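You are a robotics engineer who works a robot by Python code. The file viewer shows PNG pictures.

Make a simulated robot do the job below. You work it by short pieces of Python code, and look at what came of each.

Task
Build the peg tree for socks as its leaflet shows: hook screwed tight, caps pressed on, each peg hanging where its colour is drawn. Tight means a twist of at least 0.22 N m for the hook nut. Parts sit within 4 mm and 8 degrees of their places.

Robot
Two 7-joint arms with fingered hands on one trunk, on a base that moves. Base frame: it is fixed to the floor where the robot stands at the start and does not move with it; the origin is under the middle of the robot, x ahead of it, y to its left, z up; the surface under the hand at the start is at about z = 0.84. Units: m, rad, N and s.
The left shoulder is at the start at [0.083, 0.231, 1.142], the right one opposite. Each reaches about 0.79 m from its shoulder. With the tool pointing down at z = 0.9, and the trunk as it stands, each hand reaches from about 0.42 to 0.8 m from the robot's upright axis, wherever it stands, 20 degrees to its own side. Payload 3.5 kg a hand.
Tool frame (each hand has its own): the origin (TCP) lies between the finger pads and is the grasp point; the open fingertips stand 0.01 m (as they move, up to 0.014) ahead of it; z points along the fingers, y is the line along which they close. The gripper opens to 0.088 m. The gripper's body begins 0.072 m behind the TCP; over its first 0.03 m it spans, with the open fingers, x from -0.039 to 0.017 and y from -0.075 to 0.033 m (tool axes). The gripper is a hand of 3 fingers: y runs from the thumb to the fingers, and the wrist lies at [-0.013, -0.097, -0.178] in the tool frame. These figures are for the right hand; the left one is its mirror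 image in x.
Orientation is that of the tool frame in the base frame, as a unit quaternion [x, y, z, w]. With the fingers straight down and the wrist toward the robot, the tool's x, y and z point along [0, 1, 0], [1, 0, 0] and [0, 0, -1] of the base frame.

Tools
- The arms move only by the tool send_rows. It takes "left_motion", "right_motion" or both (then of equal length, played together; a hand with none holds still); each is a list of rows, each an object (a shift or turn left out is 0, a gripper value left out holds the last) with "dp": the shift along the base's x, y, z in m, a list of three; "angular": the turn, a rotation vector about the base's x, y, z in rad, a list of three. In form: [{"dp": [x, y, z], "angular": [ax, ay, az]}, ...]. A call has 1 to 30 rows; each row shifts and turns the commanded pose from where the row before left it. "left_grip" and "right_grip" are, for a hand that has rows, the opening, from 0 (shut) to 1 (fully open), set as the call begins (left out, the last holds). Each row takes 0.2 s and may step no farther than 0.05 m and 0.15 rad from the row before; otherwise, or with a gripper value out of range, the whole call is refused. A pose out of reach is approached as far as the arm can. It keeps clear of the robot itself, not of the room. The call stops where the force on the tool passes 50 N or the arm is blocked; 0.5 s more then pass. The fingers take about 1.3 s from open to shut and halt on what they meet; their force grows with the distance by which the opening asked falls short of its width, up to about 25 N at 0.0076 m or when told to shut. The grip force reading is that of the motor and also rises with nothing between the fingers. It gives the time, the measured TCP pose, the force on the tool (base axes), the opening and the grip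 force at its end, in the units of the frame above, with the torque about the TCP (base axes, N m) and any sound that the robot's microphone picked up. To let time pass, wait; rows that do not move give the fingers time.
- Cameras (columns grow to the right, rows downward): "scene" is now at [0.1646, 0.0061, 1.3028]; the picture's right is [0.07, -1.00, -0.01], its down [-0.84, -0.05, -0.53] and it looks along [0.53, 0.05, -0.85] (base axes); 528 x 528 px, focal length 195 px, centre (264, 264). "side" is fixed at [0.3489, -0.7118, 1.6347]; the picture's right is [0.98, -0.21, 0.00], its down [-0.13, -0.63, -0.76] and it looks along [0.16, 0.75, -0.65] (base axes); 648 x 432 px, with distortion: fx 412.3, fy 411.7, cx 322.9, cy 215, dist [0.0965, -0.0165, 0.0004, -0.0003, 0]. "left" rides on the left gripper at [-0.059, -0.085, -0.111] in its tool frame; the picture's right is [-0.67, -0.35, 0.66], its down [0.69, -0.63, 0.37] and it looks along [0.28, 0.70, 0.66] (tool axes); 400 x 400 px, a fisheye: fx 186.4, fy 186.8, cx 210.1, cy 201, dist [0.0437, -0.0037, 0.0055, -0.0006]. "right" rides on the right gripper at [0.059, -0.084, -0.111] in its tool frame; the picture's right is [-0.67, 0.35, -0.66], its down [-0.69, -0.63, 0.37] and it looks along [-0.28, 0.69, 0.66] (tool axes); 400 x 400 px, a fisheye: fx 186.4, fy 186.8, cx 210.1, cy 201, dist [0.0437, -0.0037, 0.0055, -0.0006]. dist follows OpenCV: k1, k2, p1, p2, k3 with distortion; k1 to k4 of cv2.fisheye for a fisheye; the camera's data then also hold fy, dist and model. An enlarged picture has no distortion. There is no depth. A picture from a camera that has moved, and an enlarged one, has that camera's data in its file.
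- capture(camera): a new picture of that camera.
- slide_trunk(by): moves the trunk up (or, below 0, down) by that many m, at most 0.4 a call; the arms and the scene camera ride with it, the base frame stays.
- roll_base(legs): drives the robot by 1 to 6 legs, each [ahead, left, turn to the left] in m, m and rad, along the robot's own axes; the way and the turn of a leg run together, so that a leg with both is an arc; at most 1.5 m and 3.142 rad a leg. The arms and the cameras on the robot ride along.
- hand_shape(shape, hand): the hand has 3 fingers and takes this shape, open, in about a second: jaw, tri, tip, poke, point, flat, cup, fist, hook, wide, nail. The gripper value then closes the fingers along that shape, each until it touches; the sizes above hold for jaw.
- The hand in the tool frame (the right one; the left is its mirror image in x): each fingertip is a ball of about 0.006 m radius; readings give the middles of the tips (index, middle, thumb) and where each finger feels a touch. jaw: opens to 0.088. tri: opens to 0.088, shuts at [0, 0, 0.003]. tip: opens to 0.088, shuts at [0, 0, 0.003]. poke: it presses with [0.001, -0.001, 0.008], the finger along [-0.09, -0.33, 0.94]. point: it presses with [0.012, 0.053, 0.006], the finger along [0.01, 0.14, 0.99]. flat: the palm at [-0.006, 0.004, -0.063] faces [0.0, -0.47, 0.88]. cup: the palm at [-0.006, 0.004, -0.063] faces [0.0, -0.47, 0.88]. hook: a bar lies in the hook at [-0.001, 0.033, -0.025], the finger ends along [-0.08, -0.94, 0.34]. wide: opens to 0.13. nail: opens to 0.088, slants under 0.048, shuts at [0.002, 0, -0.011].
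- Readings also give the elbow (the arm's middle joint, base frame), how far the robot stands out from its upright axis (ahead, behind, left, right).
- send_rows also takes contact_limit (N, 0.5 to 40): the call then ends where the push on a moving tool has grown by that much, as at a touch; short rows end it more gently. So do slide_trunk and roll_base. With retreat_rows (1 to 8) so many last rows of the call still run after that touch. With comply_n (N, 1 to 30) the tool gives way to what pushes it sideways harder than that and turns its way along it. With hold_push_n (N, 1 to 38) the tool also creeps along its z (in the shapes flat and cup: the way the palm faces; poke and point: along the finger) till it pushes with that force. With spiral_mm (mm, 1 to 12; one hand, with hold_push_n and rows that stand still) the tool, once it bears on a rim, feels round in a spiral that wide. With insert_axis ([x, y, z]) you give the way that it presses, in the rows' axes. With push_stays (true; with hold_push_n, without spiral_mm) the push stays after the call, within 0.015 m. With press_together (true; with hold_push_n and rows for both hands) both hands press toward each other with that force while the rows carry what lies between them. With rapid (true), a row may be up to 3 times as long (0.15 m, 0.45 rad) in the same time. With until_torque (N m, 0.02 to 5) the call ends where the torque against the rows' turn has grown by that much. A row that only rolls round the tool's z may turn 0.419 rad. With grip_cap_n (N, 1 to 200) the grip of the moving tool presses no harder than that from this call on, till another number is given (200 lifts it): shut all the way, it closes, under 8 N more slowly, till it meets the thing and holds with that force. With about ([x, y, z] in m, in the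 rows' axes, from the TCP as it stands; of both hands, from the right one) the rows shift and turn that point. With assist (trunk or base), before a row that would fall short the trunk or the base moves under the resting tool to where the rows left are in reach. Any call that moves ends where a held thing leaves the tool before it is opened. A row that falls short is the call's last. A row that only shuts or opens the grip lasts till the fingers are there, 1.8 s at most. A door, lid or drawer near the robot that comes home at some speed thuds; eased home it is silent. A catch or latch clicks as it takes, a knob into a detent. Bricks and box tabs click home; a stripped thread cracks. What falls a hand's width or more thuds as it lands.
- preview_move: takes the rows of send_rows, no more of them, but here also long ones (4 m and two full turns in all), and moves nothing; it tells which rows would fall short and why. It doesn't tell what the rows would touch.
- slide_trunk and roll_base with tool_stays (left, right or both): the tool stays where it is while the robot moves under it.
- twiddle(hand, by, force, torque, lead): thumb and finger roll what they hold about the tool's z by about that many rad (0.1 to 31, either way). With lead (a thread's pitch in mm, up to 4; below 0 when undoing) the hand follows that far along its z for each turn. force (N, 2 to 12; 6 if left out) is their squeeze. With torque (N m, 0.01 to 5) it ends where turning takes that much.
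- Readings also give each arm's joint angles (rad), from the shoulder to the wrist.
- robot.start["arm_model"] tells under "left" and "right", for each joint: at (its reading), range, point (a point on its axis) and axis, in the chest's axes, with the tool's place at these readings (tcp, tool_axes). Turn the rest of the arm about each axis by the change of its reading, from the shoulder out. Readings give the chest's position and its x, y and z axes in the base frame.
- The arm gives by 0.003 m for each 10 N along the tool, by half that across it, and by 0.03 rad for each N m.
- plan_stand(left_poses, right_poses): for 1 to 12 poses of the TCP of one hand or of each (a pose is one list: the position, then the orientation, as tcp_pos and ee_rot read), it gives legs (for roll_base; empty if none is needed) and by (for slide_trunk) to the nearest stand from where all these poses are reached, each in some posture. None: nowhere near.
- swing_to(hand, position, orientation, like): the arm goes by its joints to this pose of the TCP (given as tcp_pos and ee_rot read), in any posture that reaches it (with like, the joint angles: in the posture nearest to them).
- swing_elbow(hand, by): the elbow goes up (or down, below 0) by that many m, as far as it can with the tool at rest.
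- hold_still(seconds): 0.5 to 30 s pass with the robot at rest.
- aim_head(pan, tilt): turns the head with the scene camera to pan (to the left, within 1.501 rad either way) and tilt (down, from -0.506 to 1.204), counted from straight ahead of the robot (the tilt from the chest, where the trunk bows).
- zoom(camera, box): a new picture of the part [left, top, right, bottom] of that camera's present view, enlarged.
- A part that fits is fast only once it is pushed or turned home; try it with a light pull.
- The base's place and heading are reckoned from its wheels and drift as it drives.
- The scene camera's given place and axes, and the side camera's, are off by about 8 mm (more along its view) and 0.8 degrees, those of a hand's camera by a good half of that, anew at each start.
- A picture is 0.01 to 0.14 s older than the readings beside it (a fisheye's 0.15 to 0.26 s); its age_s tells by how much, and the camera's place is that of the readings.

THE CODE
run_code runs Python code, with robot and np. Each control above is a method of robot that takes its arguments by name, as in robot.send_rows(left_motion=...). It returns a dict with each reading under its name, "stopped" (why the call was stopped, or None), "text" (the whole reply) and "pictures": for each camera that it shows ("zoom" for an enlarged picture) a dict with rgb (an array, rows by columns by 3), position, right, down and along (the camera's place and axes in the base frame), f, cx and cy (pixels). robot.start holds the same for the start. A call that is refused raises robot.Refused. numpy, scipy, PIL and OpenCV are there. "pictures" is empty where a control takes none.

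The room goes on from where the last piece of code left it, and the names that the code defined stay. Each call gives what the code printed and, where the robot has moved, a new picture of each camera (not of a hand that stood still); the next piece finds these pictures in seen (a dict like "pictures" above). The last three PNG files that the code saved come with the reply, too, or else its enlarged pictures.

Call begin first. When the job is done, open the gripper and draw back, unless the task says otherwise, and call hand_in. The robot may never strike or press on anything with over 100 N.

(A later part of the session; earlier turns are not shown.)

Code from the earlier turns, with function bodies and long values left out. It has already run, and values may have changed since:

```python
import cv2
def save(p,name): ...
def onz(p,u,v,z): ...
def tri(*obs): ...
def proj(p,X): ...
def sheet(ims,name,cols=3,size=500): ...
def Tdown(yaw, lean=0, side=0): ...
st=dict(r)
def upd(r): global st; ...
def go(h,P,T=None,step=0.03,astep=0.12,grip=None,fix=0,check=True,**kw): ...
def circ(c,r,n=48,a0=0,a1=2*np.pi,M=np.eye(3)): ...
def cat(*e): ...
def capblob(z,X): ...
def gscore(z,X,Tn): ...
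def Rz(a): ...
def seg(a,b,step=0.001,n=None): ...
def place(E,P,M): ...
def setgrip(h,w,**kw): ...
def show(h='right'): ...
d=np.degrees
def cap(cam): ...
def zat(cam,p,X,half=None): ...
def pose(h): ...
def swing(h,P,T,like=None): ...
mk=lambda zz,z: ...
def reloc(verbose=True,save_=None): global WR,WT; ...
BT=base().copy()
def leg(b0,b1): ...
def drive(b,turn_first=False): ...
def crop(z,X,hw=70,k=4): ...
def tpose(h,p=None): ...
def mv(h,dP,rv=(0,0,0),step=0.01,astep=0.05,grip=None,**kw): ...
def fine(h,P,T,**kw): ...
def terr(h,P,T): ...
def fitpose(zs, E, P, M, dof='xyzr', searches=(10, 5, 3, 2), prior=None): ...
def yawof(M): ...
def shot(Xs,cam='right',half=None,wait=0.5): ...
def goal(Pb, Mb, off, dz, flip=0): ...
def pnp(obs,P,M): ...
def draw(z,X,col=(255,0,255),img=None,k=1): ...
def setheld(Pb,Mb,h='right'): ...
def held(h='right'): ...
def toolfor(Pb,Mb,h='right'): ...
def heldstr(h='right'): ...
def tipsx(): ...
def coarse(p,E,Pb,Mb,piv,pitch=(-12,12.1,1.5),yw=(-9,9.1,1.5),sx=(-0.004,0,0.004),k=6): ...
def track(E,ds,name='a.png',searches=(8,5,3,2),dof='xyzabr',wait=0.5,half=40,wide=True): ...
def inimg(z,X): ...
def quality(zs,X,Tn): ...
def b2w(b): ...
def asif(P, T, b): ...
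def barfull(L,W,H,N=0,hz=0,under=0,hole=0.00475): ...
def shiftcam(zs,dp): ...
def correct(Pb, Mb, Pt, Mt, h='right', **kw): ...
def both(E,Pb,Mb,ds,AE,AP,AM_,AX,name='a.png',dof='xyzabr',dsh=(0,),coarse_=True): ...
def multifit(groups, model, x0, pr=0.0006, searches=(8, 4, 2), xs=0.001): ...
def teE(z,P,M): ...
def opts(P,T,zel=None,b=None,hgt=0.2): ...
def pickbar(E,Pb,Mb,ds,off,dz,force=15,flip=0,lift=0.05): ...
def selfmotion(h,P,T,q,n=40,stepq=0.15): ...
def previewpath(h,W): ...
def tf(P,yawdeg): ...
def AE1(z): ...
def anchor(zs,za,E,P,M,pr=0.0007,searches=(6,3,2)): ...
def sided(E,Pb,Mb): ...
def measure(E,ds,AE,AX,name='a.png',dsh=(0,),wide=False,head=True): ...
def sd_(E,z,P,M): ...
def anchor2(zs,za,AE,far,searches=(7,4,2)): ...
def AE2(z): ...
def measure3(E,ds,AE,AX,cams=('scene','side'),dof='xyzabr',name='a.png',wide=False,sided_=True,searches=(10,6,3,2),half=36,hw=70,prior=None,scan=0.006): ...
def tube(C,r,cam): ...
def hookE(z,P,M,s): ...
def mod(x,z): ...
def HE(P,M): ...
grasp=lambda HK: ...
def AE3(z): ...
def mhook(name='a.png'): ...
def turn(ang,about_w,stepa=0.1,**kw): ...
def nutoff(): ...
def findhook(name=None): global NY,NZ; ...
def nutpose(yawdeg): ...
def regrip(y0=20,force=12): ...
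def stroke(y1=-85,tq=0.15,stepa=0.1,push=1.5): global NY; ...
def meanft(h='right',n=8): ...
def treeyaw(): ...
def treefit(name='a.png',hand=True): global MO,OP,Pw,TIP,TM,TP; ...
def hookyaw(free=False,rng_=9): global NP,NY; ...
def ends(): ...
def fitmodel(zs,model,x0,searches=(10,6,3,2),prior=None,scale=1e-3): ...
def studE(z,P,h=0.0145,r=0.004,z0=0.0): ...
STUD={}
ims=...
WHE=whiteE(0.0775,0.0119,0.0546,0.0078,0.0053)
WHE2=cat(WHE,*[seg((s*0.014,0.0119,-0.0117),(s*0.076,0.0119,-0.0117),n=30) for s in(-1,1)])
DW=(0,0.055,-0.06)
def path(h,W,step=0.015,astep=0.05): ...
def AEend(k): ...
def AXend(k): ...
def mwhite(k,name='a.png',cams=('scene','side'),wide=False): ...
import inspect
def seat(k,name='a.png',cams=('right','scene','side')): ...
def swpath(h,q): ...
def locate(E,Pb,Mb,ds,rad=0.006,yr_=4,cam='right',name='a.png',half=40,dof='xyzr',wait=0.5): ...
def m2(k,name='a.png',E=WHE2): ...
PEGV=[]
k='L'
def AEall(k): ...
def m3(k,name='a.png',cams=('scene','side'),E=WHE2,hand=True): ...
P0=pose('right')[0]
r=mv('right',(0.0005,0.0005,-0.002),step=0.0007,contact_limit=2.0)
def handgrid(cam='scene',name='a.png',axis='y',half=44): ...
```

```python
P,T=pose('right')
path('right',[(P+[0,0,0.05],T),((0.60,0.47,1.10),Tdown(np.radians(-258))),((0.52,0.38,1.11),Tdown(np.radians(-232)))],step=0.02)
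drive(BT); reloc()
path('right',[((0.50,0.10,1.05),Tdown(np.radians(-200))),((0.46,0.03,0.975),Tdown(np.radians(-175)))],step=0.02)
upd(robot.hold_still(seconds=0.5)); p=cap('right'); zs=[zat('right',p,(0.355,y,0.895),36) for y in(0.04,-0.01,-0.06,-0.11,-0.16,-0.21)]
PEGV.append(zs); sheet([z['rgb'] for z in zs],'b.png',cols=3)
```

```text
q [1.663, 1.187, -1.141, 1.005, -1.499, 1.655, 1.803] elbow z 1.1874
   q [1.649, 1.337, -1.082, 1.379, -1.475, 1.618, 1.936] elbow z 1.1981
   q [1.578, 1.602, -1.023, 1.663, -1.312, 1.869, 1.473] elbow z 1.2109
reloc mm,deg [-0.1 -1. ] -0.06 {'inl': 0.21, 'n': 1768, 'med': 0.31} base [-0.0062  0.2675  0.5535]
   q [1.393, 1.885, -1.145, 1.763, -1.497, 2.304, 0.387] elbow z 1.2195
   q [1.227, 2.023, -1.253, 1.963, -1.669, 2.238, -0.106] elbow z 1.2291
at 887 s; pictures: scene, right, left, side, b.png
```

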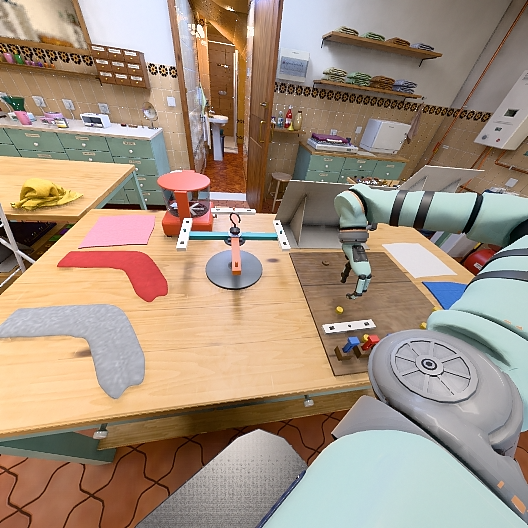

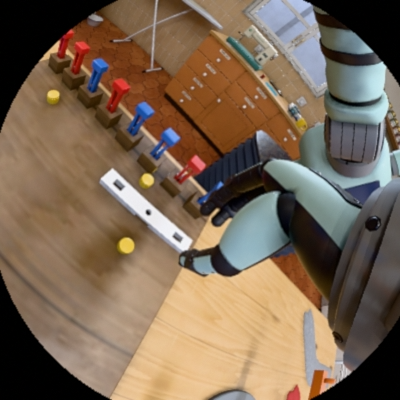

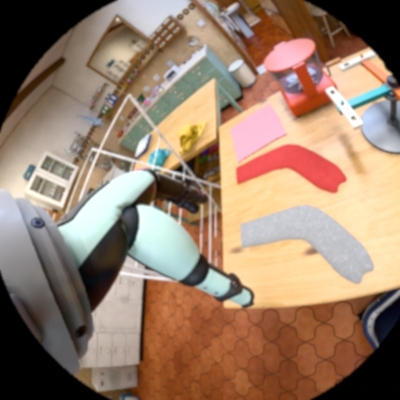

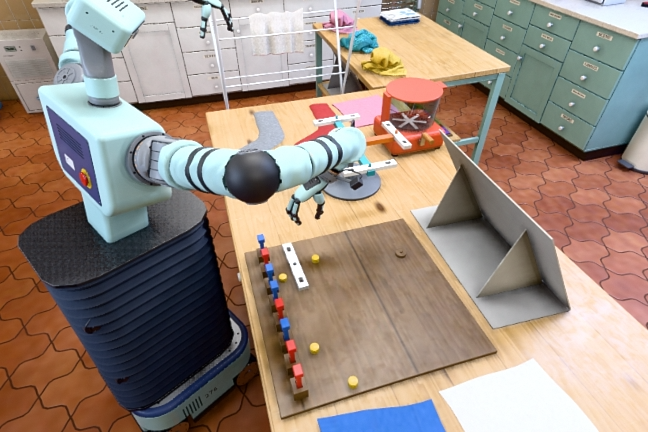

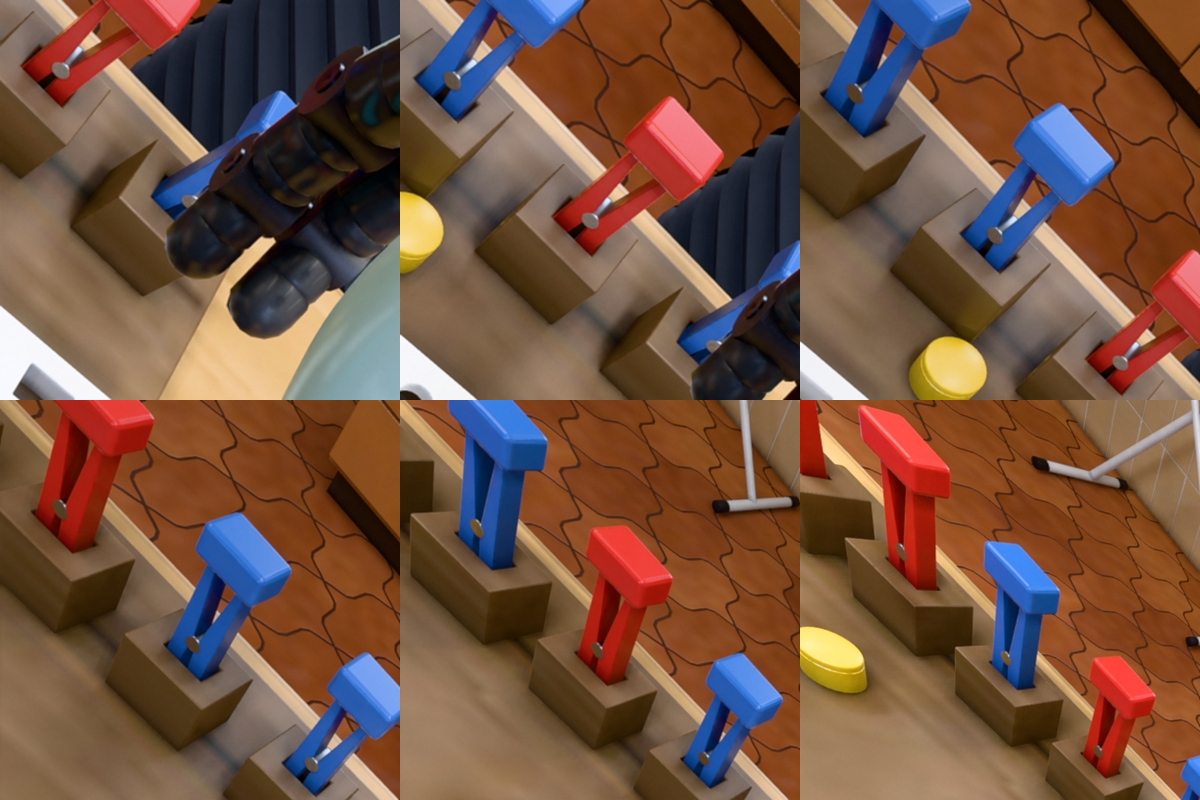

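```python
ps=cap('side'); pc=cap('scene')
ZS=[zat('side',ps,(0.355,y,0.89)) for y in(-0.03,-0.23)]; ZC=[zat('scene',pc,(0.36,0.0,0.89))]
print([z['rgb'].shape for z in ZS+ZC])
save(np.hstack([ZS[0]['rgb'],ZS[1]['rgb']]),'a.png'); save(ZC[0]['rgb'],'b.png')
```

```text
[(436, 648, 3), (436, 648, 3), (528, 528, 3)]
at 887 s; pictures: a.png, b.png
```

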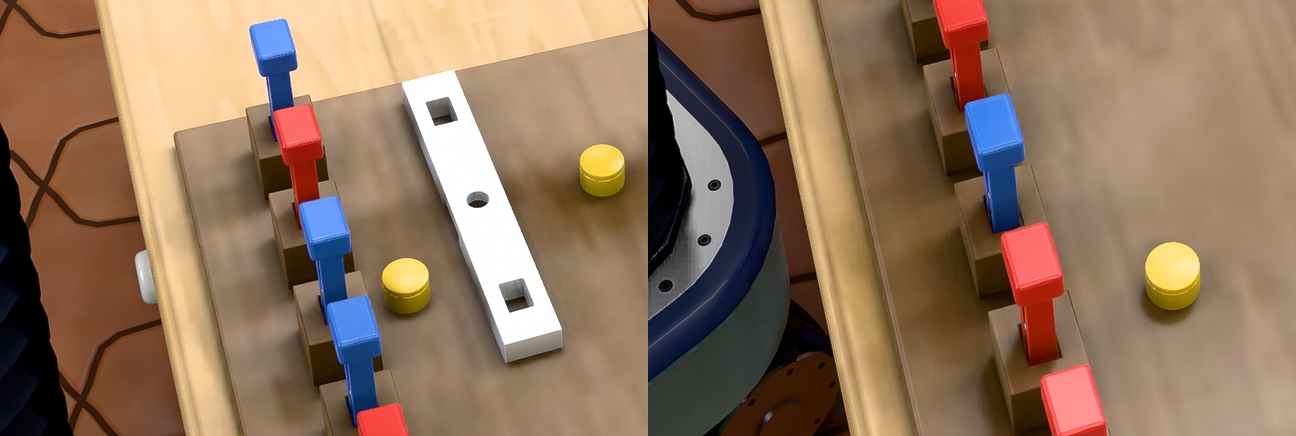

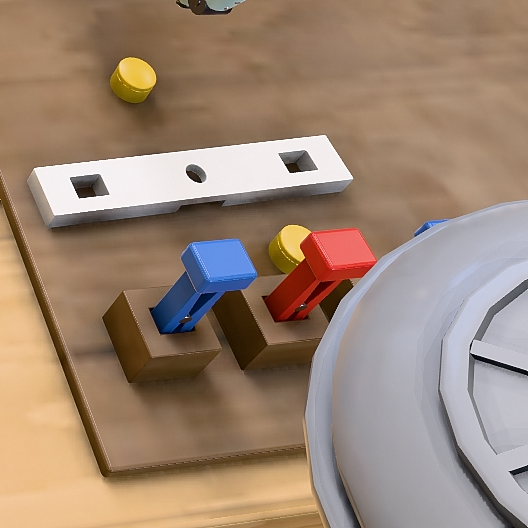

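```python
obs=[[(ZS[0],271,38),(ZC[0],224,260)],[(ZS[0],297,123),(ZC[0],343,248),(PEGV[1][1],283,133)],[(ZS[0],324,216),(PEGV[1][2],272,140)],[(ZS[0],352,317),(PEGV[1][3],248,148)],
[(ZS[1],313,8),(PEGV[1][4],233,157),(PEGV[0][3],262,75)],[(ZS[1],345,118),(PEGV[1][5],226,163),(PEGV[0][2],254,82)],[(ZS[1],382,250),(PEGV[0][1],238,102)],[(ZS[1],424,393),(PEGV[0][0],228,122)]]
PEG0=[]
for o in obs:
    X,e=tri(*o); PEG0.append(X); print(X,e)
def boxsil(z,C,M,hs,r=0.001,n=10,skip_bottom=False,ref=None):
    # silhouette of a rounded box; ref = pose (C,M) that decides which edges count
    hs=np.array(hs)-r; Cr,Mr=ref or (C,M); v=Mr.T@(z['position']-Cr); out=[]
    for a in range(3):
        b,c=(a+1)%3,(a+2)%3
        for sb in(-1,1):
            for sc_ in(-1,1):
                fb=sb*v[b]>0; fc=sc_*v[c]>0
                if fb==fc: continue
                p=np.zeros(3); p[b]=sb*hs[b]; p[c]=sc_*hs[c]
                if skip_bottom and a!=2 and p[2]<0: continue
                e=np.zeros(3); e[a]=1; w=M.T@(z['position']-C)-p; nn=np.cross(e,w); nn/=np.linalg.norm(nn); nn*=np.sign(nn@p)
                X,Tn=seg(p+r*nn-e*hs[a],p+r*nn+e*hs[a],n=n); out.append((X@M.T+C,Tn@M.T))
    return cat(*out)
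HS=np.array([0.012,0.0075,0.005])
for i,o in enumerate(obs):
    zs=[x[0] for x in o]; ref=(PEG0[i]-[0,0,0.005],Rz(np.radians(95)))
    mod=lambda x,z:boxsil(z,x[:3]-[0,0,x[6]],Rz(x[3]),x[4:7],ref=ref)
    x,info=fitmodel(zs,mod,np.r_[PEG0[i],np.radians(95),HS],searches=(8,5,3,2)); print(i,np.round(x[:3],4),round(d(x[3]),1),np.round(x[4:]*2e3,1),info)
    if i==1: sheet([cv2.resize(draw(c,mod(x,c)[0]),(400,400)) for c in [crop(z,x[:3],60,4) for z in zs]],'a.png')
```

```text
[0.3451 0.0404 0.9265] [0.0, 0.0]
[ 0.3494 -0.0116  0.927 ] [0.0005, 0.0008, 0.0009]
[ 0.3539 -0.063   0.9274] [0.0002, 0.0002]
[ 0.3578 -0.114   0.9263] [0.0, 0.0]
[ 0.3611 -0.1668  0.9246] [0.0019, 0.0012, 0.0008]
[ 0.3653 -0.2176  0.9269] [0.0008, 0.0017, 0.0011]
[ 0.3701 -0.2692  0.9256] [0.0002, 0.0002]
[ 0.3742 -0.3213  0.9271] [0.0, 0.0]
0 [0.3455 0.0405 0.927 ] 94.3 [21.4 15.6 11.5] {'inl': 0.97, 'n': 116, 'med': 0.26}
1 [ 0.3493 -0.0108  0.9276] 95.7 [21.5 15.1 11.8] {'inl': 0.78, 'n': 140, 'med': 0.41}
2 [ 0.3535 -0.063   0.9275] 94.7 [23.2 15.8 10.9] {'inl': 0.7, 'n': 84, 'med': 0.21}
3 [ 0.3575 -0.1136  0.9275] 95.3 [21.3 15.9 11. ] {'inl': 0.8, 'n': 96, 'med': 0.27}
4 [ 0.3615 -0.1652  0.9275] 95.6 [21.3 15.7 11.4] {'inl': 0.67, 'n': 121, 'med': 0.4}
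5 [ 0.3656 -0.2169  0.9275] 93.9 [21.4 15.9 11.2] {'inl': 0.72, 'n': 129, 'med': 0.39}
6 [ 0.3697 -0.2687  0.9274] 94.7 [21.5 16.  11.2] {'inl': 0.73, 'n': 88, 'med': 0.19}
7 [ 0.3744 -0.3199  0.9276] 95.5 [22.  14.6 10.6] {'inl': 0.73, 'n': 88, 'med': 0.34}
at 887 s; pictures: a.png
```

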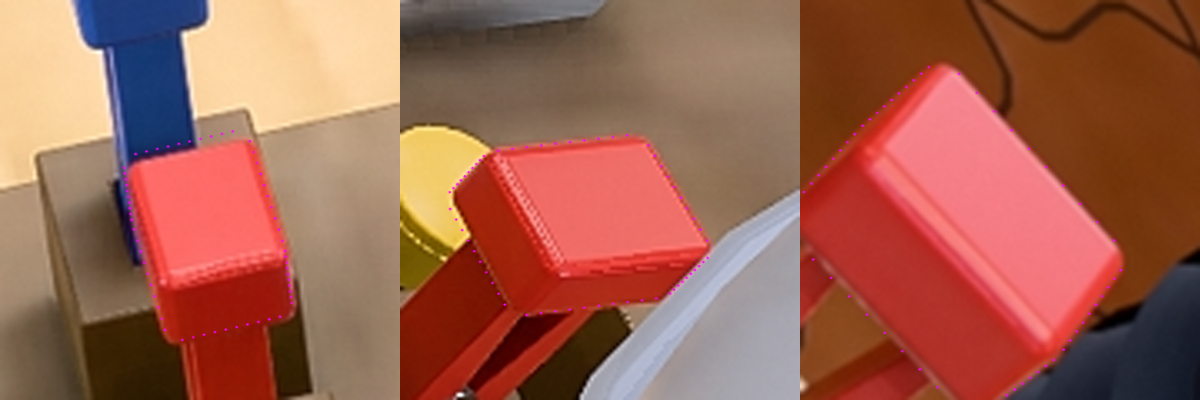

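```python
PEGP=[np.array([0.3453+0.00411*i,0.0405-0.0515*i,0.9275]) for i in range(8)]; PEGC='brbbrbrr'; PEGY=np.radians(94.6)
Pw1=np.array([0.419,-0.007,0.861]); Mw1=Rz(np.radians(96.5+180))
Pb,Mb,ql=locate(WHE,Pw1,Mw1,DW[:2],rad=0.006,yr_=2,name=None)
Pg,Tg=goal(Pb,Mb,0.025,0)
go('right',Pg+[0.006,0,0.10],Tg,step=0.015)
fine('right',Pg+[0.002,0,0.05],Tg,step=0.008,contact_limit=3); print(st['stopped']); show()
Pb,Mb,ql=locate(WHE,Pb,Mb,DW[:2],rad=0.003,yr_=1)
```

```text
located [ 0.4208 -0.0056  0.8625] yaw -83.38 q 0.99 0.07
None
tcp [0.4143, 0.0172, 0.9127] F [0.5, 0.4, -0.1] Tq [0.01, 0.02, 0.01] w 0.0343 gf 0.0 tips [[0.0058, 0.0235, 0.004], [-0.01, 0.0238, 0.0039], [-0.0002, -0.024, 0.0032]] q [1.138, 2.07, -1.388, 2.145, -1.559, 1.881, 0.049] elbow [0.3234, -0.1349, 1.2308] stop None
   right joints allow a turn about the tool's z of: [2.094, -1.222]
located [ 0.4192 -0.0058  0.8614] yaw -83.50 q 0.95 0.09
at 891 s; pictures: scene, right, side, a.png
```

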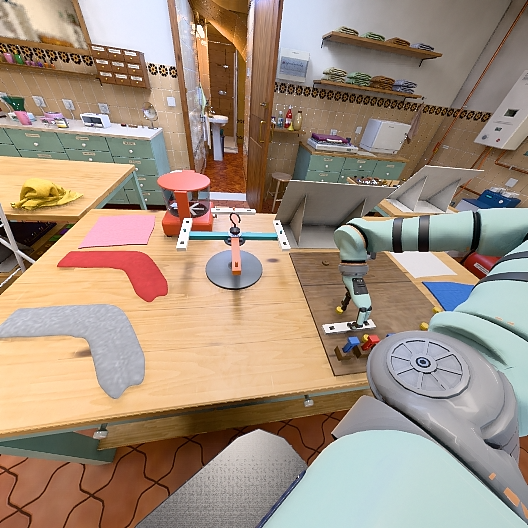

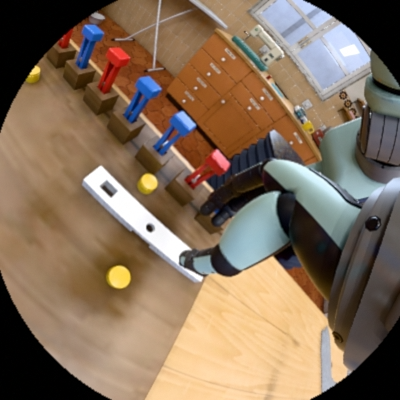

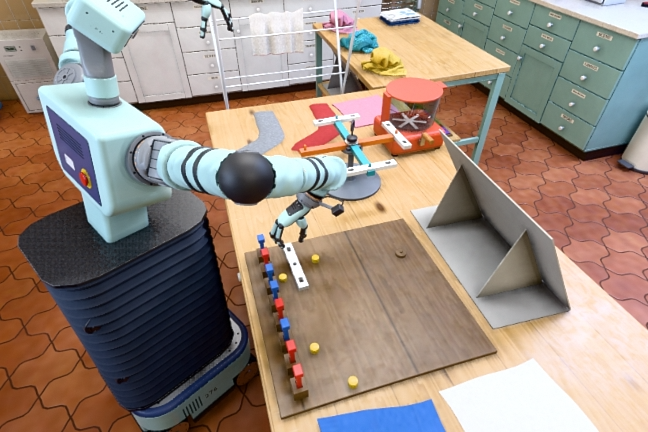

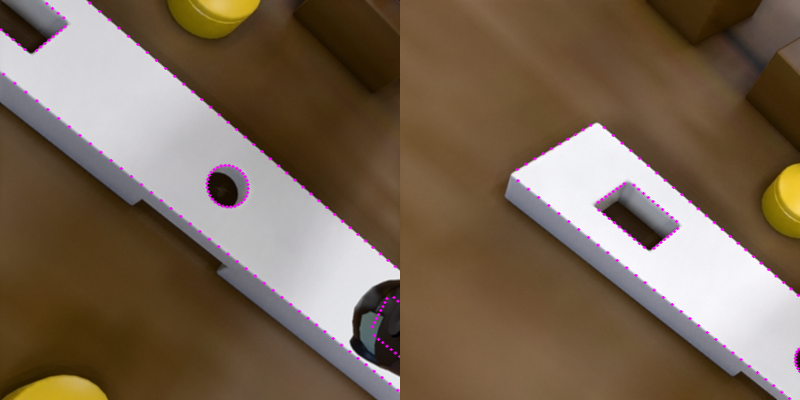

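```python
pickbar(WHE,Pb,Mb,DW[:2],0.025,-0.0015,force=13)
track(WHE2,DW); show()
k='near'; Mt=Rz(ends()[k][1]+np.pi); print(d(yawof(Mt)))
W=[tf((0.44,0.0,0.99),-175),tf((0.48,0.15,1.05),-176),toolfor(STUD[k]+[-0.01,0,0.075],Mt),toolfor(STUD[k]+[0,0,0.05],Mt)]
print(previewpath('right',W))
```

```text
located [ 0.4197 -0.0068  0.8608] yaw -83.49 q 0.98 0.14
at grasp (array([-0.3,  0.4,  0.7]), array([ 0.15,  0.03, -0.19]))
(5.2 14.7 3.3) (-9.0 14.7 3.2) (0.2 -16.9 2.5) gf 13.0
held off [24.2 -0.8 -1.4] rot [ 0.2   1.21 -0.78] {'inl': 0.2, 'n': 184, 'med': 0.21} at [ 0.4193 -0.0051  0.9095] tilt [-0.15 -1.53] yaw -84.26
tcp [0.4133, 0.0168, 0.909] F [0.3, -0.2, -0.7] Tq [-0.01, -0.02, -0.03] w 0.0181 gf 12.5 tips [[0.0052, 0.0138, 0.0034], [-0.009, 0.0147, 0.0032], [0.0002, -0.0169, 0.0025]] q [1.227, 2.063, -1.492, 2.15, -1.58, 1.864, 0.063] elbow [0.3238, -0.1387, 1.2272] stop None
   left_mean force: [0.53, -0.37, -0.26]
   right_mean force: [0.17, 0.33, -0.49]
   right_touch: [[0.0055, 0.0115, 0.0038], [-0.0092, 0.0117, 0.0028], [0.0004, -0.013, 0.0016]]
-85.78797165234958
every row is in reach
at 899 s; pictures: scene, right, side, a.png
```

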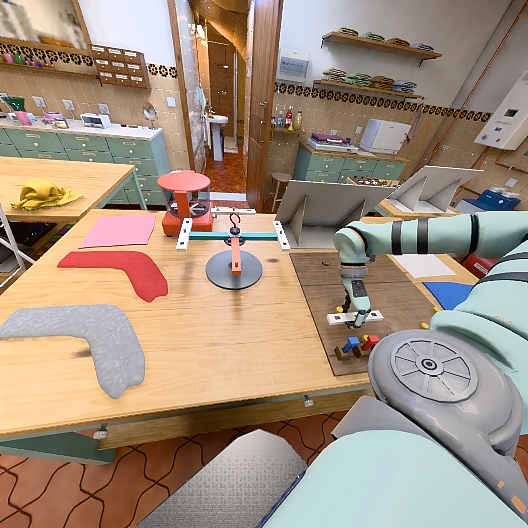

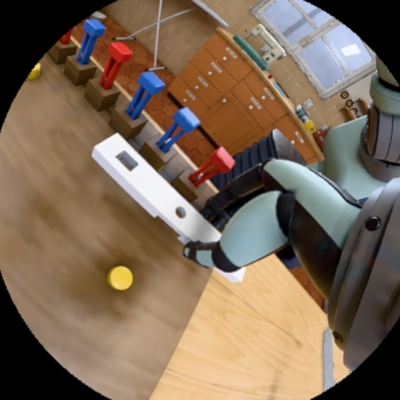

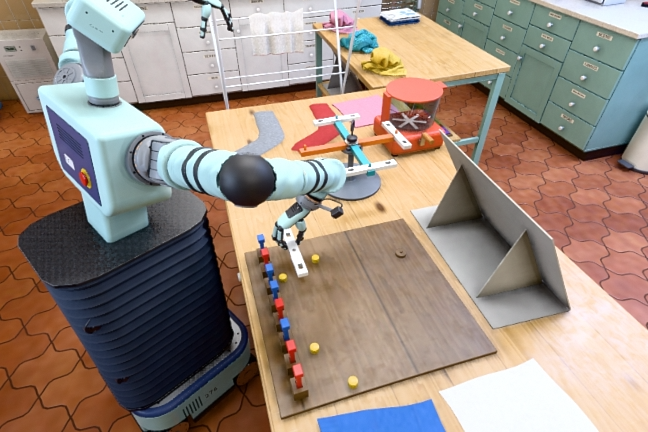

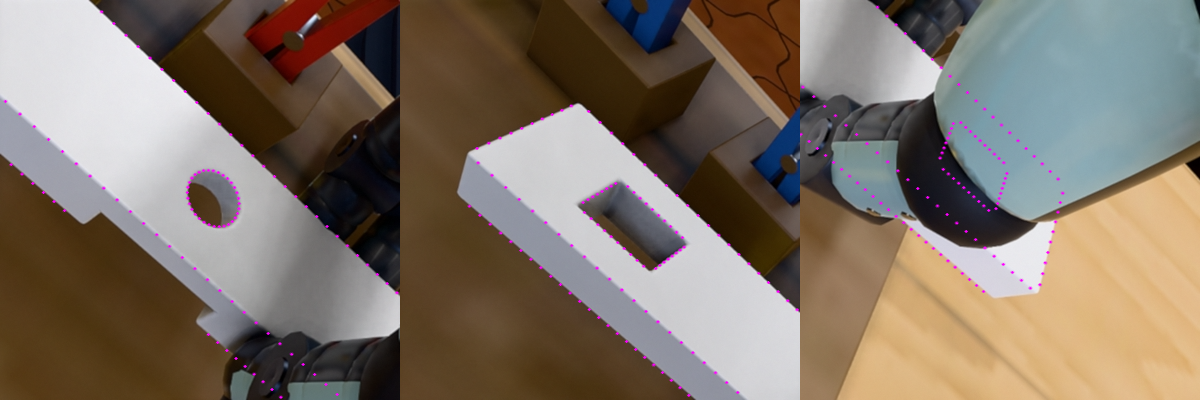

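```python
path('right',W); show()
Pb,Mb,Pc=m3(k)
```

```text
q [1.269, 2.098, -1.271, 2.072, -1.679, 2.269, -0.096] elbow z 1.2374
   q [1.482, 1.597, -1.079, 1.829, -1.752, 2.552, 0.206] elbow z 1.198
   q [1.691, 1.058, -1.161, 1.395, -1.831, 2.56, 0.354] elbow z 1.1824
   q [1.644, 1.037, -1.157, 1.375, -1.833, 2.506, 0.363] elbow z 1.1724
tcp [0.506, 0.3394, 1.0373] F [0.0, -1.8, -0.3] Tq [0.04, -0.01, -0.01] w 0.0177 gf 13.0 tips [[0.0052, 0.0138, 0.0034], [-0.009, 0.0147, 0.0032], [-0.0006, -0.0172, 0.0032]] q [1.644, 1.037, -1.157, 1.375, -1.833, 2.506, 0.363] elbow [0.4846, 0.0995, 1.1724] stop None
   right_touch: [[0.0051, 0.0113, 0.0029], [-0.0088, 0.0113, 0.0033], [0.0006, -0.0128, 0.0035]]
   right joints allow a turn about the tool's z of: [2.269, -4.189]
anchor [0.8 0.9 0.6] 0.72 scene [-0.7  1.1 -0.8] 0.86 side [ 0.  -0.  -0.1] 0.7 
 hand rel [-0.9  3.7 49.1] q 0.77 tilt [ 0.41 -1.53] yaw -85.39 | cams rel [-4.1  3.7 51.4] q [0.9, 0.13]
at 908 s; pictures: scene, right, side, a.png
```

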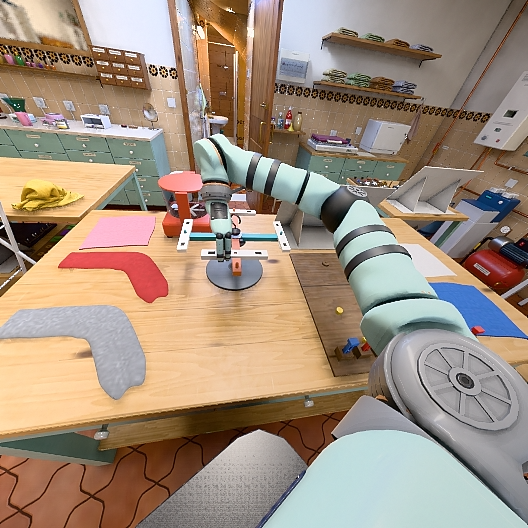

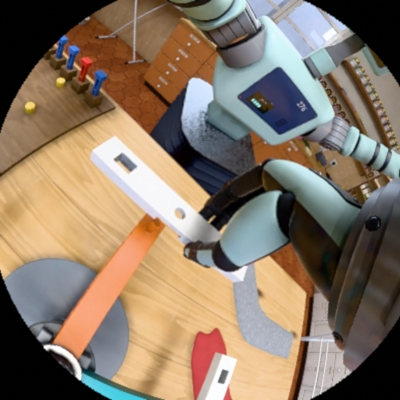

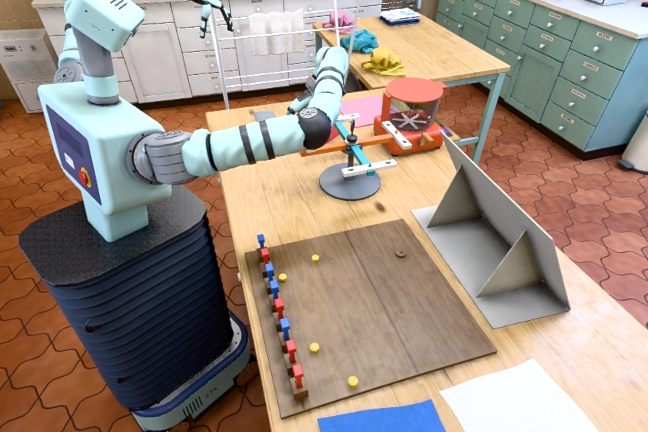

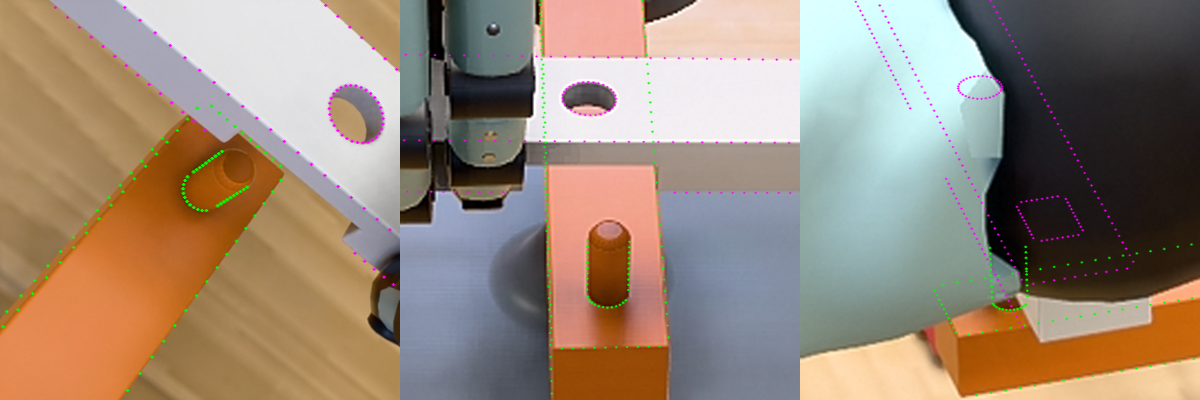

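```python
correct(Pb,Mb,STUD[k]+[0,0,0.028],Mt,step=0.004,contact_limit=3); print(st['stopped'])
Pb,Mb,Pc=m3(k,cams=('scene',))
```

```text
None
anchor [0.4 1.5 0.6] 0.63 scene [-0.7  1.4 -0.8] 0.79 
 hand rel [-0.6  0.7 29.2] q 0.79 tilt [ 0.1  -0.19] yaw -86.96 | cams rel [-4.2  0.7 31.7] q [0.79]
at 910 s; pictures: scene, right, side, a.png
```

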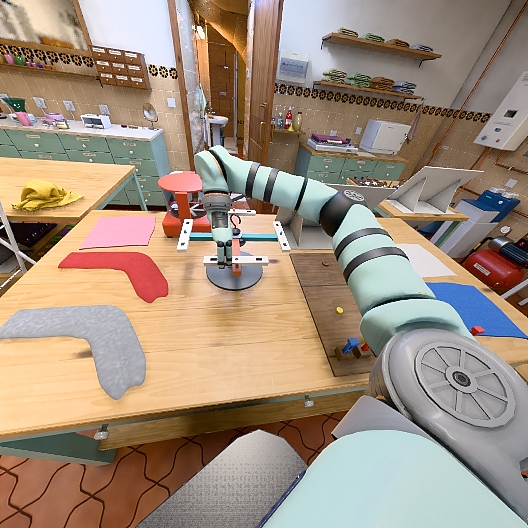

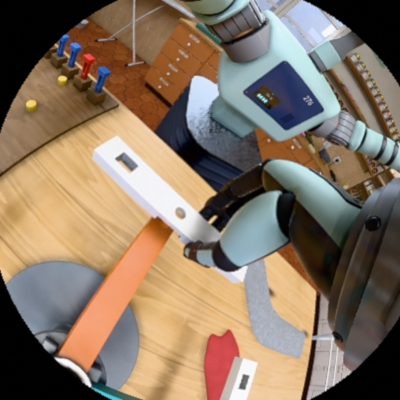

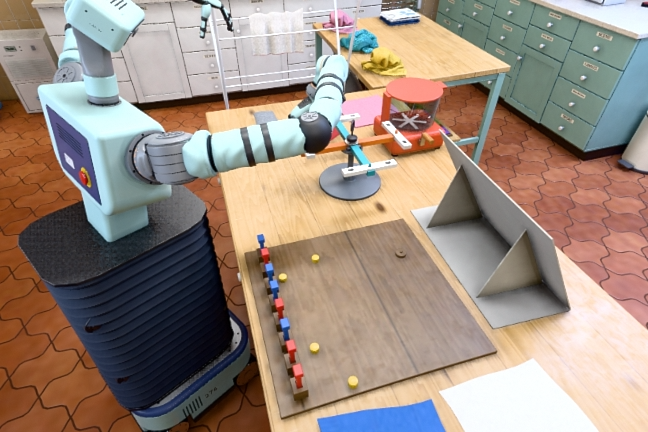

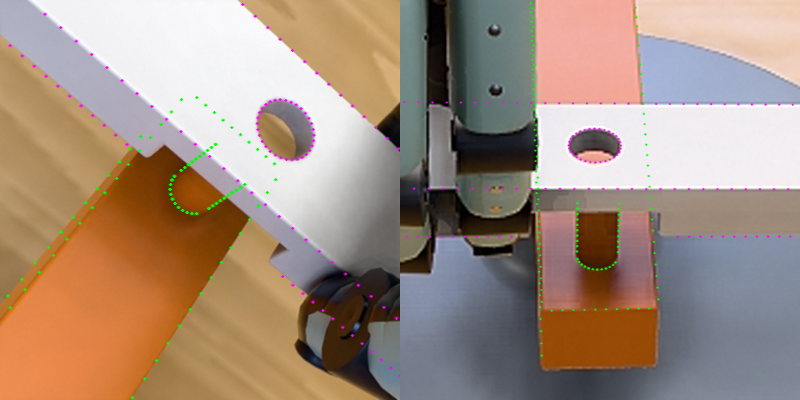

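```python
P0=pose('right')[0]
correct(Pb,Mb,STUD[k]+[0,0.0002,0.026],Mt,step=0.0015,contact_limit=2.5); print(st['stopped'],np.round((pose('right')[0]-P0)*1e3,1))
r=mv('right',(0,0,-0.019),step=0.0015,contact_limit=2.5); print(r['stopped']); 
print(np.round((pose('right')[0]-P0)*1e3,1)); show()
Pb,Mb,Pc=m3(k,cams=('scene',))
```

```text
None [-1.9  2.1 -3.5]
None
[  0.6   1.1 -24.1]
tcp [0.508, 0.3367, 0.9927] F [-0.1, 0.3, 1.0] Tq [0.01, -0.01, 0.0] w 0.0178 gf 12.9 tips [[0.0062, 0.0131, 0.0031], [-0.0105, 0.015, 0.0029], [-0.0006, -0.0169, 0.0018]] q [1.564, 1.018, -1.164, 1.4, -1.848, 2.426, 0.396] elbow [0.484, 0.0995, 1.152] stop None
   right_touch: [[0.0055, 0.0106, 0.0032], [-0.01, 0.0107, 0.0027], [-0.0005, -0.0133, 0.0024]]
   right joints allow a turn about the tool's z of: [2.269, -4.189]
anchor [ 1.2  0.6 -0.4] 0.56 scene [-0.7  1.2 -0.7] 0.69 
 hand rel [-0.3 -0.1  6.3] q 0.81 tilt [-0.   2.5] yaw -84.36 | cams rel [-3.5  0.7  9.8] q [0.86]
at 914 s; pictures: scene, right, side, a.png
```

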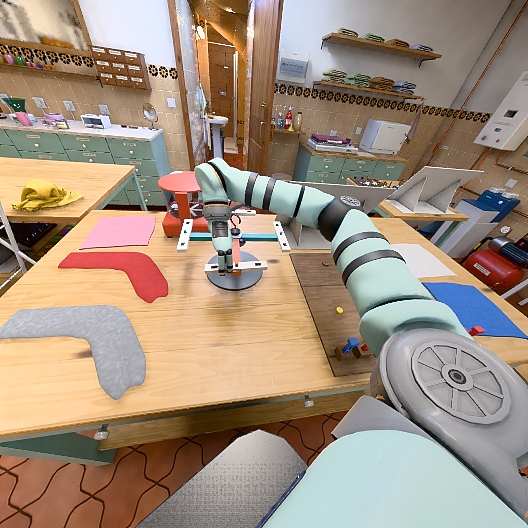

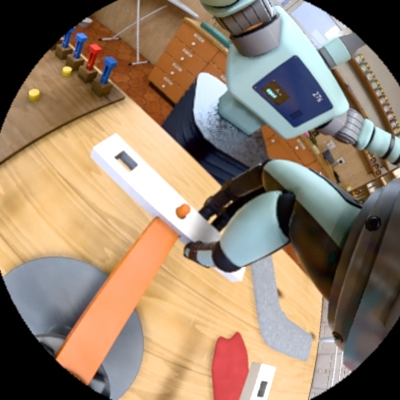

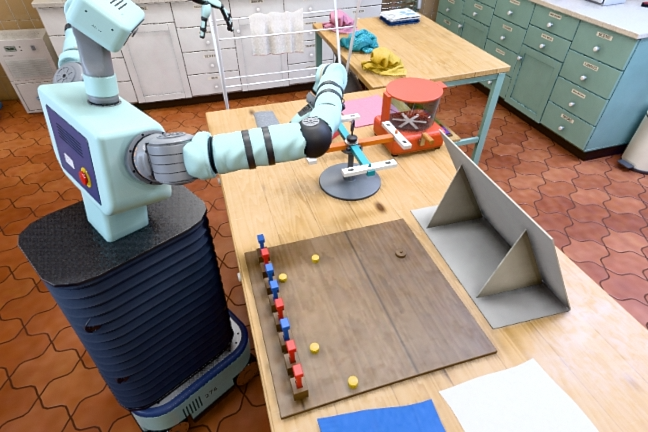

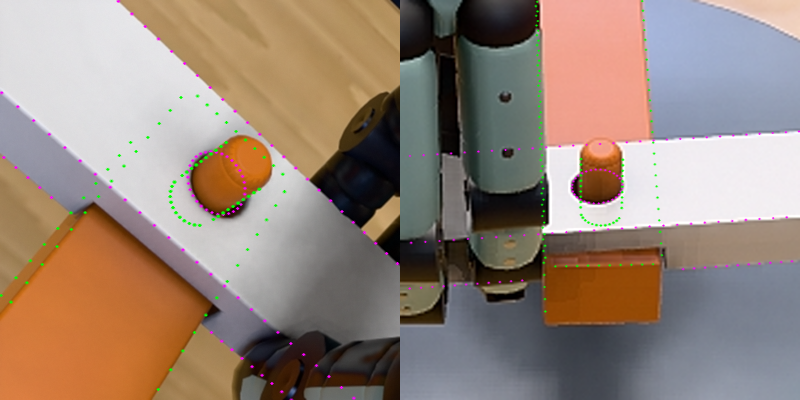

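```python
setgrip('right',0.036); show()
mv('right',(0,0,0.04),step=0.006,contact_limit=3); print(st['stopped'])
seat('near')
```

```text
tcp [0.5083, 0.3364, 0.9922] F [0.2, -0.8, -0.7] Tq [-0.02, -0.04, 0.01] w 0.0353 gf 0.0 tips [[0.0049, 0.0235, 0.0032], [-0.0086, 0.0242, 0.0041], [0.0011, -0.0246, 0.0029]] q [1.562, 1.019, -1.166, 1.4, -1.848, 2.426, 0.394] elbow [0.4873, 0.0982, 1.1489] stop None
   left_mean force: [-0.18, 0.04, 0.21]
   right_mean force: [-0.04, -0.14, 0.18]
   right joints allow a turn about the tool's z of: [2.269, -4.189]
None
at 919 s; pictures: scene, right, side, a.png
```

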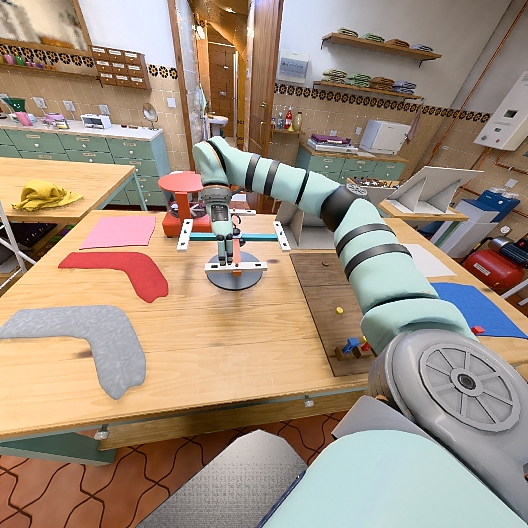

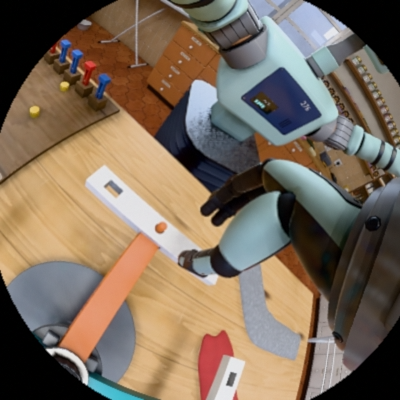

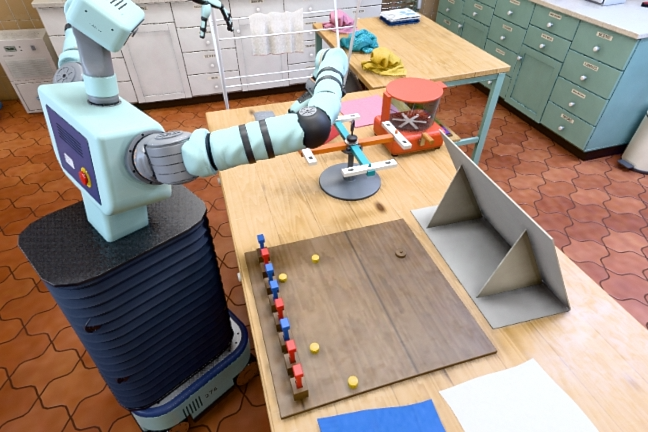

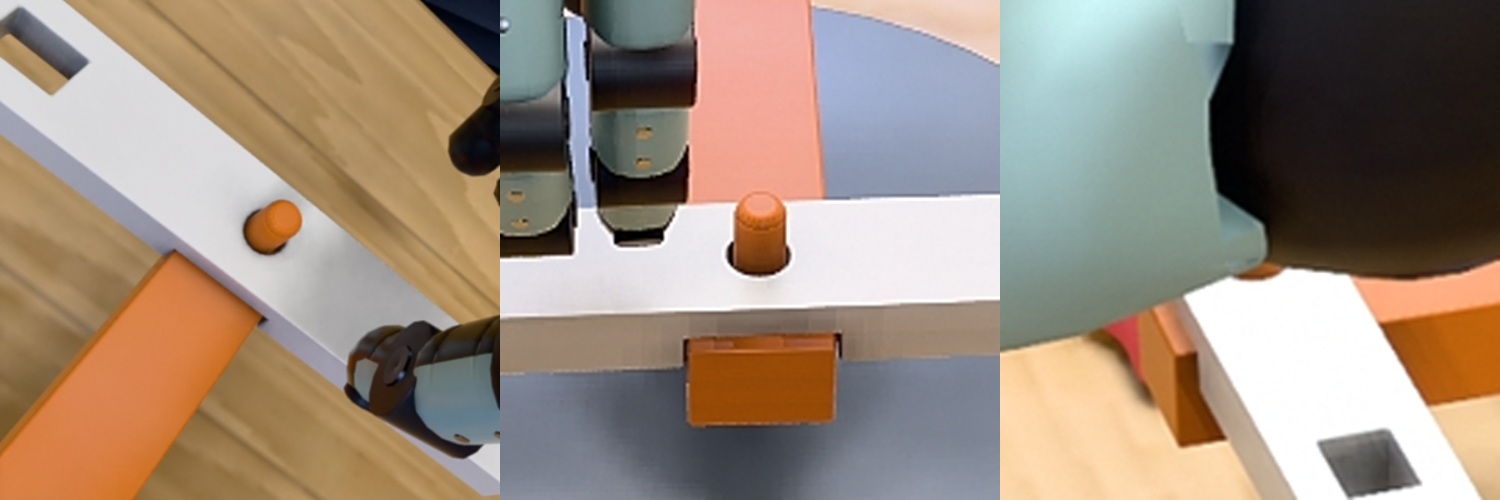

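```python
def capE(z,P,M=np.eye(3),R1=0.009,R2=0.0088,H=0.012,n=14,Hs=0.007):
    # P = centre of the cap's bottom
    v=M.T@(z['position']-P); a=np.arctan2(v[1],v[0])
    parts=[tube(np.outer(np.linspace(0.001,Hs,7),[0,0,1]),R1,v),circ(np.zeros(3),R1,n,a-1.35,a+1.35),circ(np.array([0,0,H]),R2,n,a+np.pi-1.2,a+np.pi+1.2)]
    return place(cat(*parts),P,M)
for nm,P0,zs in [('c3',(0.42,-0.245,0.849),[PEGV[0][4],ZS[1]]),('c1',(0.4745,0.003,0.849),[ZS[0],ZC[0]]),('c2',(0.3835,-0.042,0.849),[ZS[0],PEGV[1][2]])]:
    P0=np.array(P0); X,e=tri(*[(z,*capblob(z,P0+[0,0,0.007])[0]) for z in zs]); print(nm,X,e)
    mod=lambda x,z:capE(z,x[:3],R1=x[3],R2=x[4],H=x[5])
    x,info=fitmodel(zs,mod,np.r_[X-[0,0,0.006],0.009,0.0088,0.012],searches=(6,4,3,2)); print(x,info)
    if nm=='c3': ims=[cv2.resize(draw(c,mod(x,c)[0]),(400,400)) for c in [crop(z,X,70 if j==0 else 45,4) for j,z in enumerate(zs)]]
    if nm=='c1': ims+=[cv2.resize(draw(c,mod(x,c)[0]),(400,400)) for c in [crop(z,X,40,5) for j,z in enumerate(zs)]]
sheet(ims,'a.png',cols=4)
```

```text
c3 [ 0.4195 -0.2446  0.8549] [0.0008, 0.0008]
[ 0.4193 -0.2445  0.8481  0.0085  0.0073  0.0157] {'inl': 0.56, 'n': 47, 'med': 0.47}
c1 [0.4747 0.0027 0.856 ] [0.0001, 0.0001]
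[0.4747 0.0028 0.8501 0.0095 0.0092 0.0124] {'inl': 1.0, 'n': 84, 'med': 0.03}
c2 [ 0.3832 -0.0423  0.8571] [0.0006, 0.0006]
[ 0.3829 -0.042   0.8496  0.0086  0.0106  0.0114] {'inl': 0.64, 'n': 54, 'med': 0.39}
at 919 s; pictures: a.png
```

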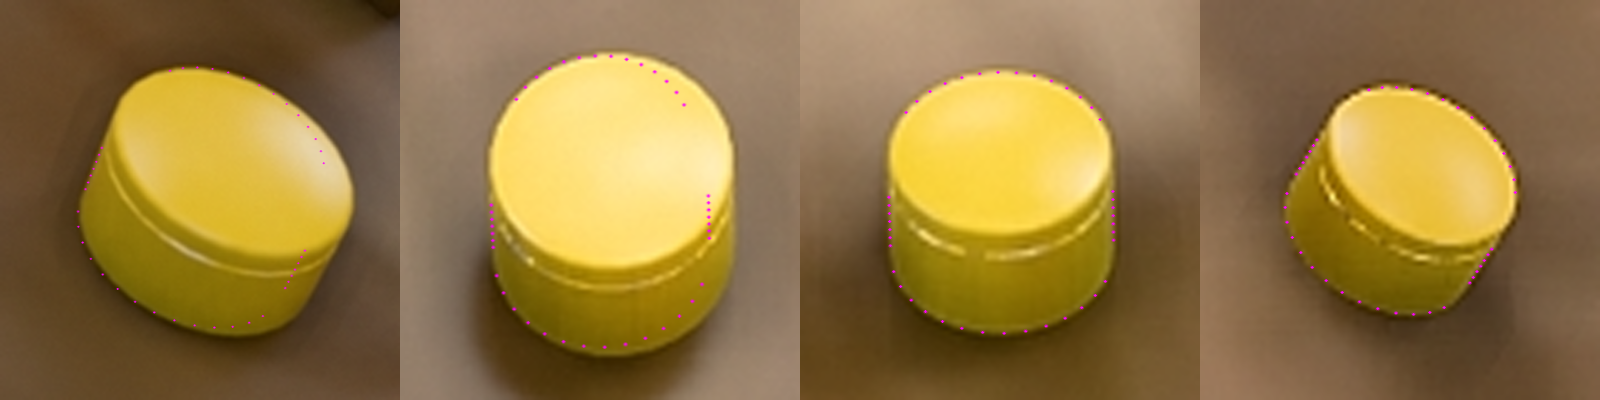

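```python
def capE(z,P,M=np.eye(3),R1=0.0095,R2=0.0092,H=0.0124,n=16,Hs=0.008):
    v=M.T@(z['position']-P); a=np.arctan2(v[1],v[0])
    parts=[tube(np.outer(np.linspace(0.001,Hs,7),[0,0,1]),R1,v),circ(np.zeros(3),R1,n,a-1.35,a+1.45),circ(np.array([0,0,H]),R2,n,a+np.pi-1.3,a+np.pi+1.4)]
    return place(cat(*parts),P,M)
def ymask(z):
    hsv=cv2.cvtColor(z['rgb'],cv2.COLOR_RGB2HSV); return ((hsv[...,0]>=21)&(hsv[...,0]<=36)&(hsv[...,1]>110)&(hsv[...,2]>50))
def loccap(P0,name='a.png',zb=0.8497,rad=0.008):
    upd(robot.hold_still(seconds=0.5)); P0=np.array([P0[0],P0[1],zb]); z=zat('right',cap('right'),P0+[0,0,0.006],34)
    b=capblob(z,P0+[0,0,0.006]); P1=P0.copy()
    if b is not None and b[1]>0.9: P1=onz(z,*b[0],zb+0.0062)-[0,0,0.0062]
    g=np.arange(-0.003,0.0031,0.0005); G=[P1+[a,b_,0] for a in g for b_ in g]; P1=G[int(np.argmax([gscore(z,*capE(z,P)).mean() for P in G]))]
    x,info=fitmodel([z],lambda x,z:capE(z,np.r_[x,zb]),P1[:2],searches=(6,4,2)); P=np.r_[x,zb]; q=quality([z],*capE(z,P))
    x3,_=fitmodel([z],lambda x,z:capE(z,x),P,searches=(4,2))
    print('cap at',P,'q',q,'free-z',x3,quality([z],*capE(z,x3)))
    if name: save(draw(z,capE(z,P)[0]),name)
    return P,q
CAPS=dict(c1=np.array([0.4747,0.0028,0.8497]),c2=np.array([0.3832,-0.0423,0.8497]),c3=np.array([0.4198,-0.2446,0.8497]),c4=np.array([0.475,-0.33,0.8497]))
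Tg=Tdown(np.radians(184))
P,T=pose('right')
path('right',[(P+[-0.01,0,0.025],T),((0.48,0.15,1.05),Tg),(CAPS['c1']+[0,0,0.13],Tg),(CAPS['c1']+[0,0,0.055],Tg)],step=0.02)
setgrip('right',0.034)
Pc,q=loccap(CAPS['c1'])
```

```text
q [1.7, 1.059, -1.185, 1.41, -1.824, 2.55, 0.372] elbow z 1.1877
   q [1.499, 1.679, -1.138, 1.841, -1.723, 2.524, 0.143] elbow z 1.2061
   q [1.241, 2.042, -1.306, 1.883, -1.737, 2.297, -0.232] elbow z 1.2315
   q [1.141, 1.951, -1.414, 1.881, -1.62, 1.969, -0.082] elbow z 1.2125
cap at [0.4743 0.0023 0.8497] q 0.96 free-z [0.4741 0.0025 0.8493] 0.96
at 927 s; pictures: scene, right, side, a.png
```

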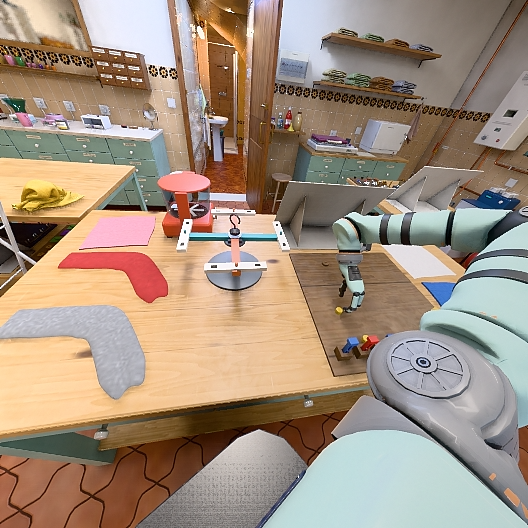

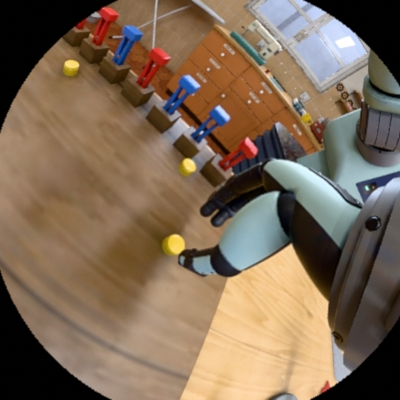

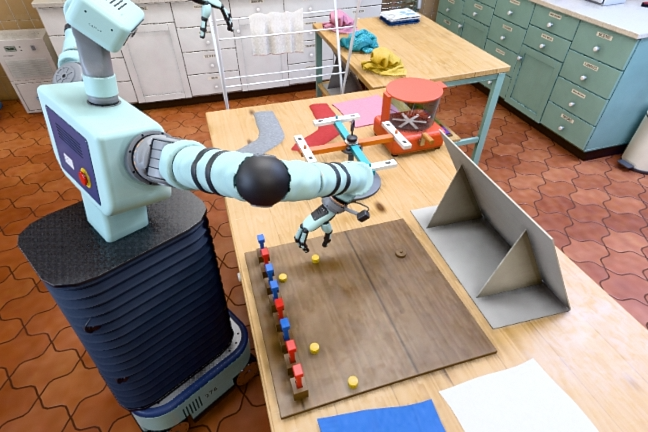

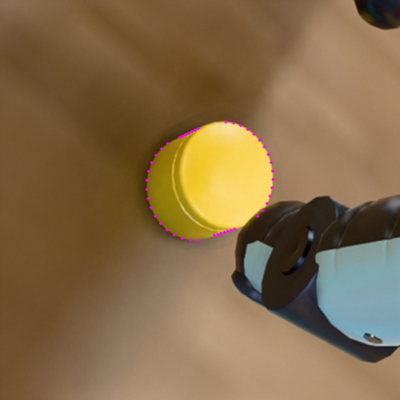

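```python
def capgoal(Pc,T,dz=0.0103): return Pc+0.0015*T[:,0]+0.0015*T[:,1]+[0,0,dz]
fine('right',capgoal(Pc,Tg,0.028),Tg,step=0.008,contact_limit=3); assert not st['stopped']
Pc,q=loccap(Pc,name=None)
fine('right',capgoal(Pc,Tg),Tg,step=0.004,contact_limit=3); print(st['stopped'],terr('right',capgoal(Pc,Tg),Tg))
Pc,q=loccap(Pc,name='a.png'); print(terr('right',capgoal(Pc,Tg),Tg))
```

```text
cap at [0.4751 0.0035 0.8497] q 0.87 free-z [0.475  0.0035 0.8495] 0.87
None (array([-0.6, -0.7,  0.4]), array([-0.13,  0.06, -0.  ]))
cap at [0.4752 0.004  0.8497] q 0.8 free-z [0.4749 0.0041 0.8493] 0.83
(array([-0.7, -1.2,  0.5]), array([-0.14,  0.03,  0.02]))
at 930 s; pictures: scene, right, side, a.png
```

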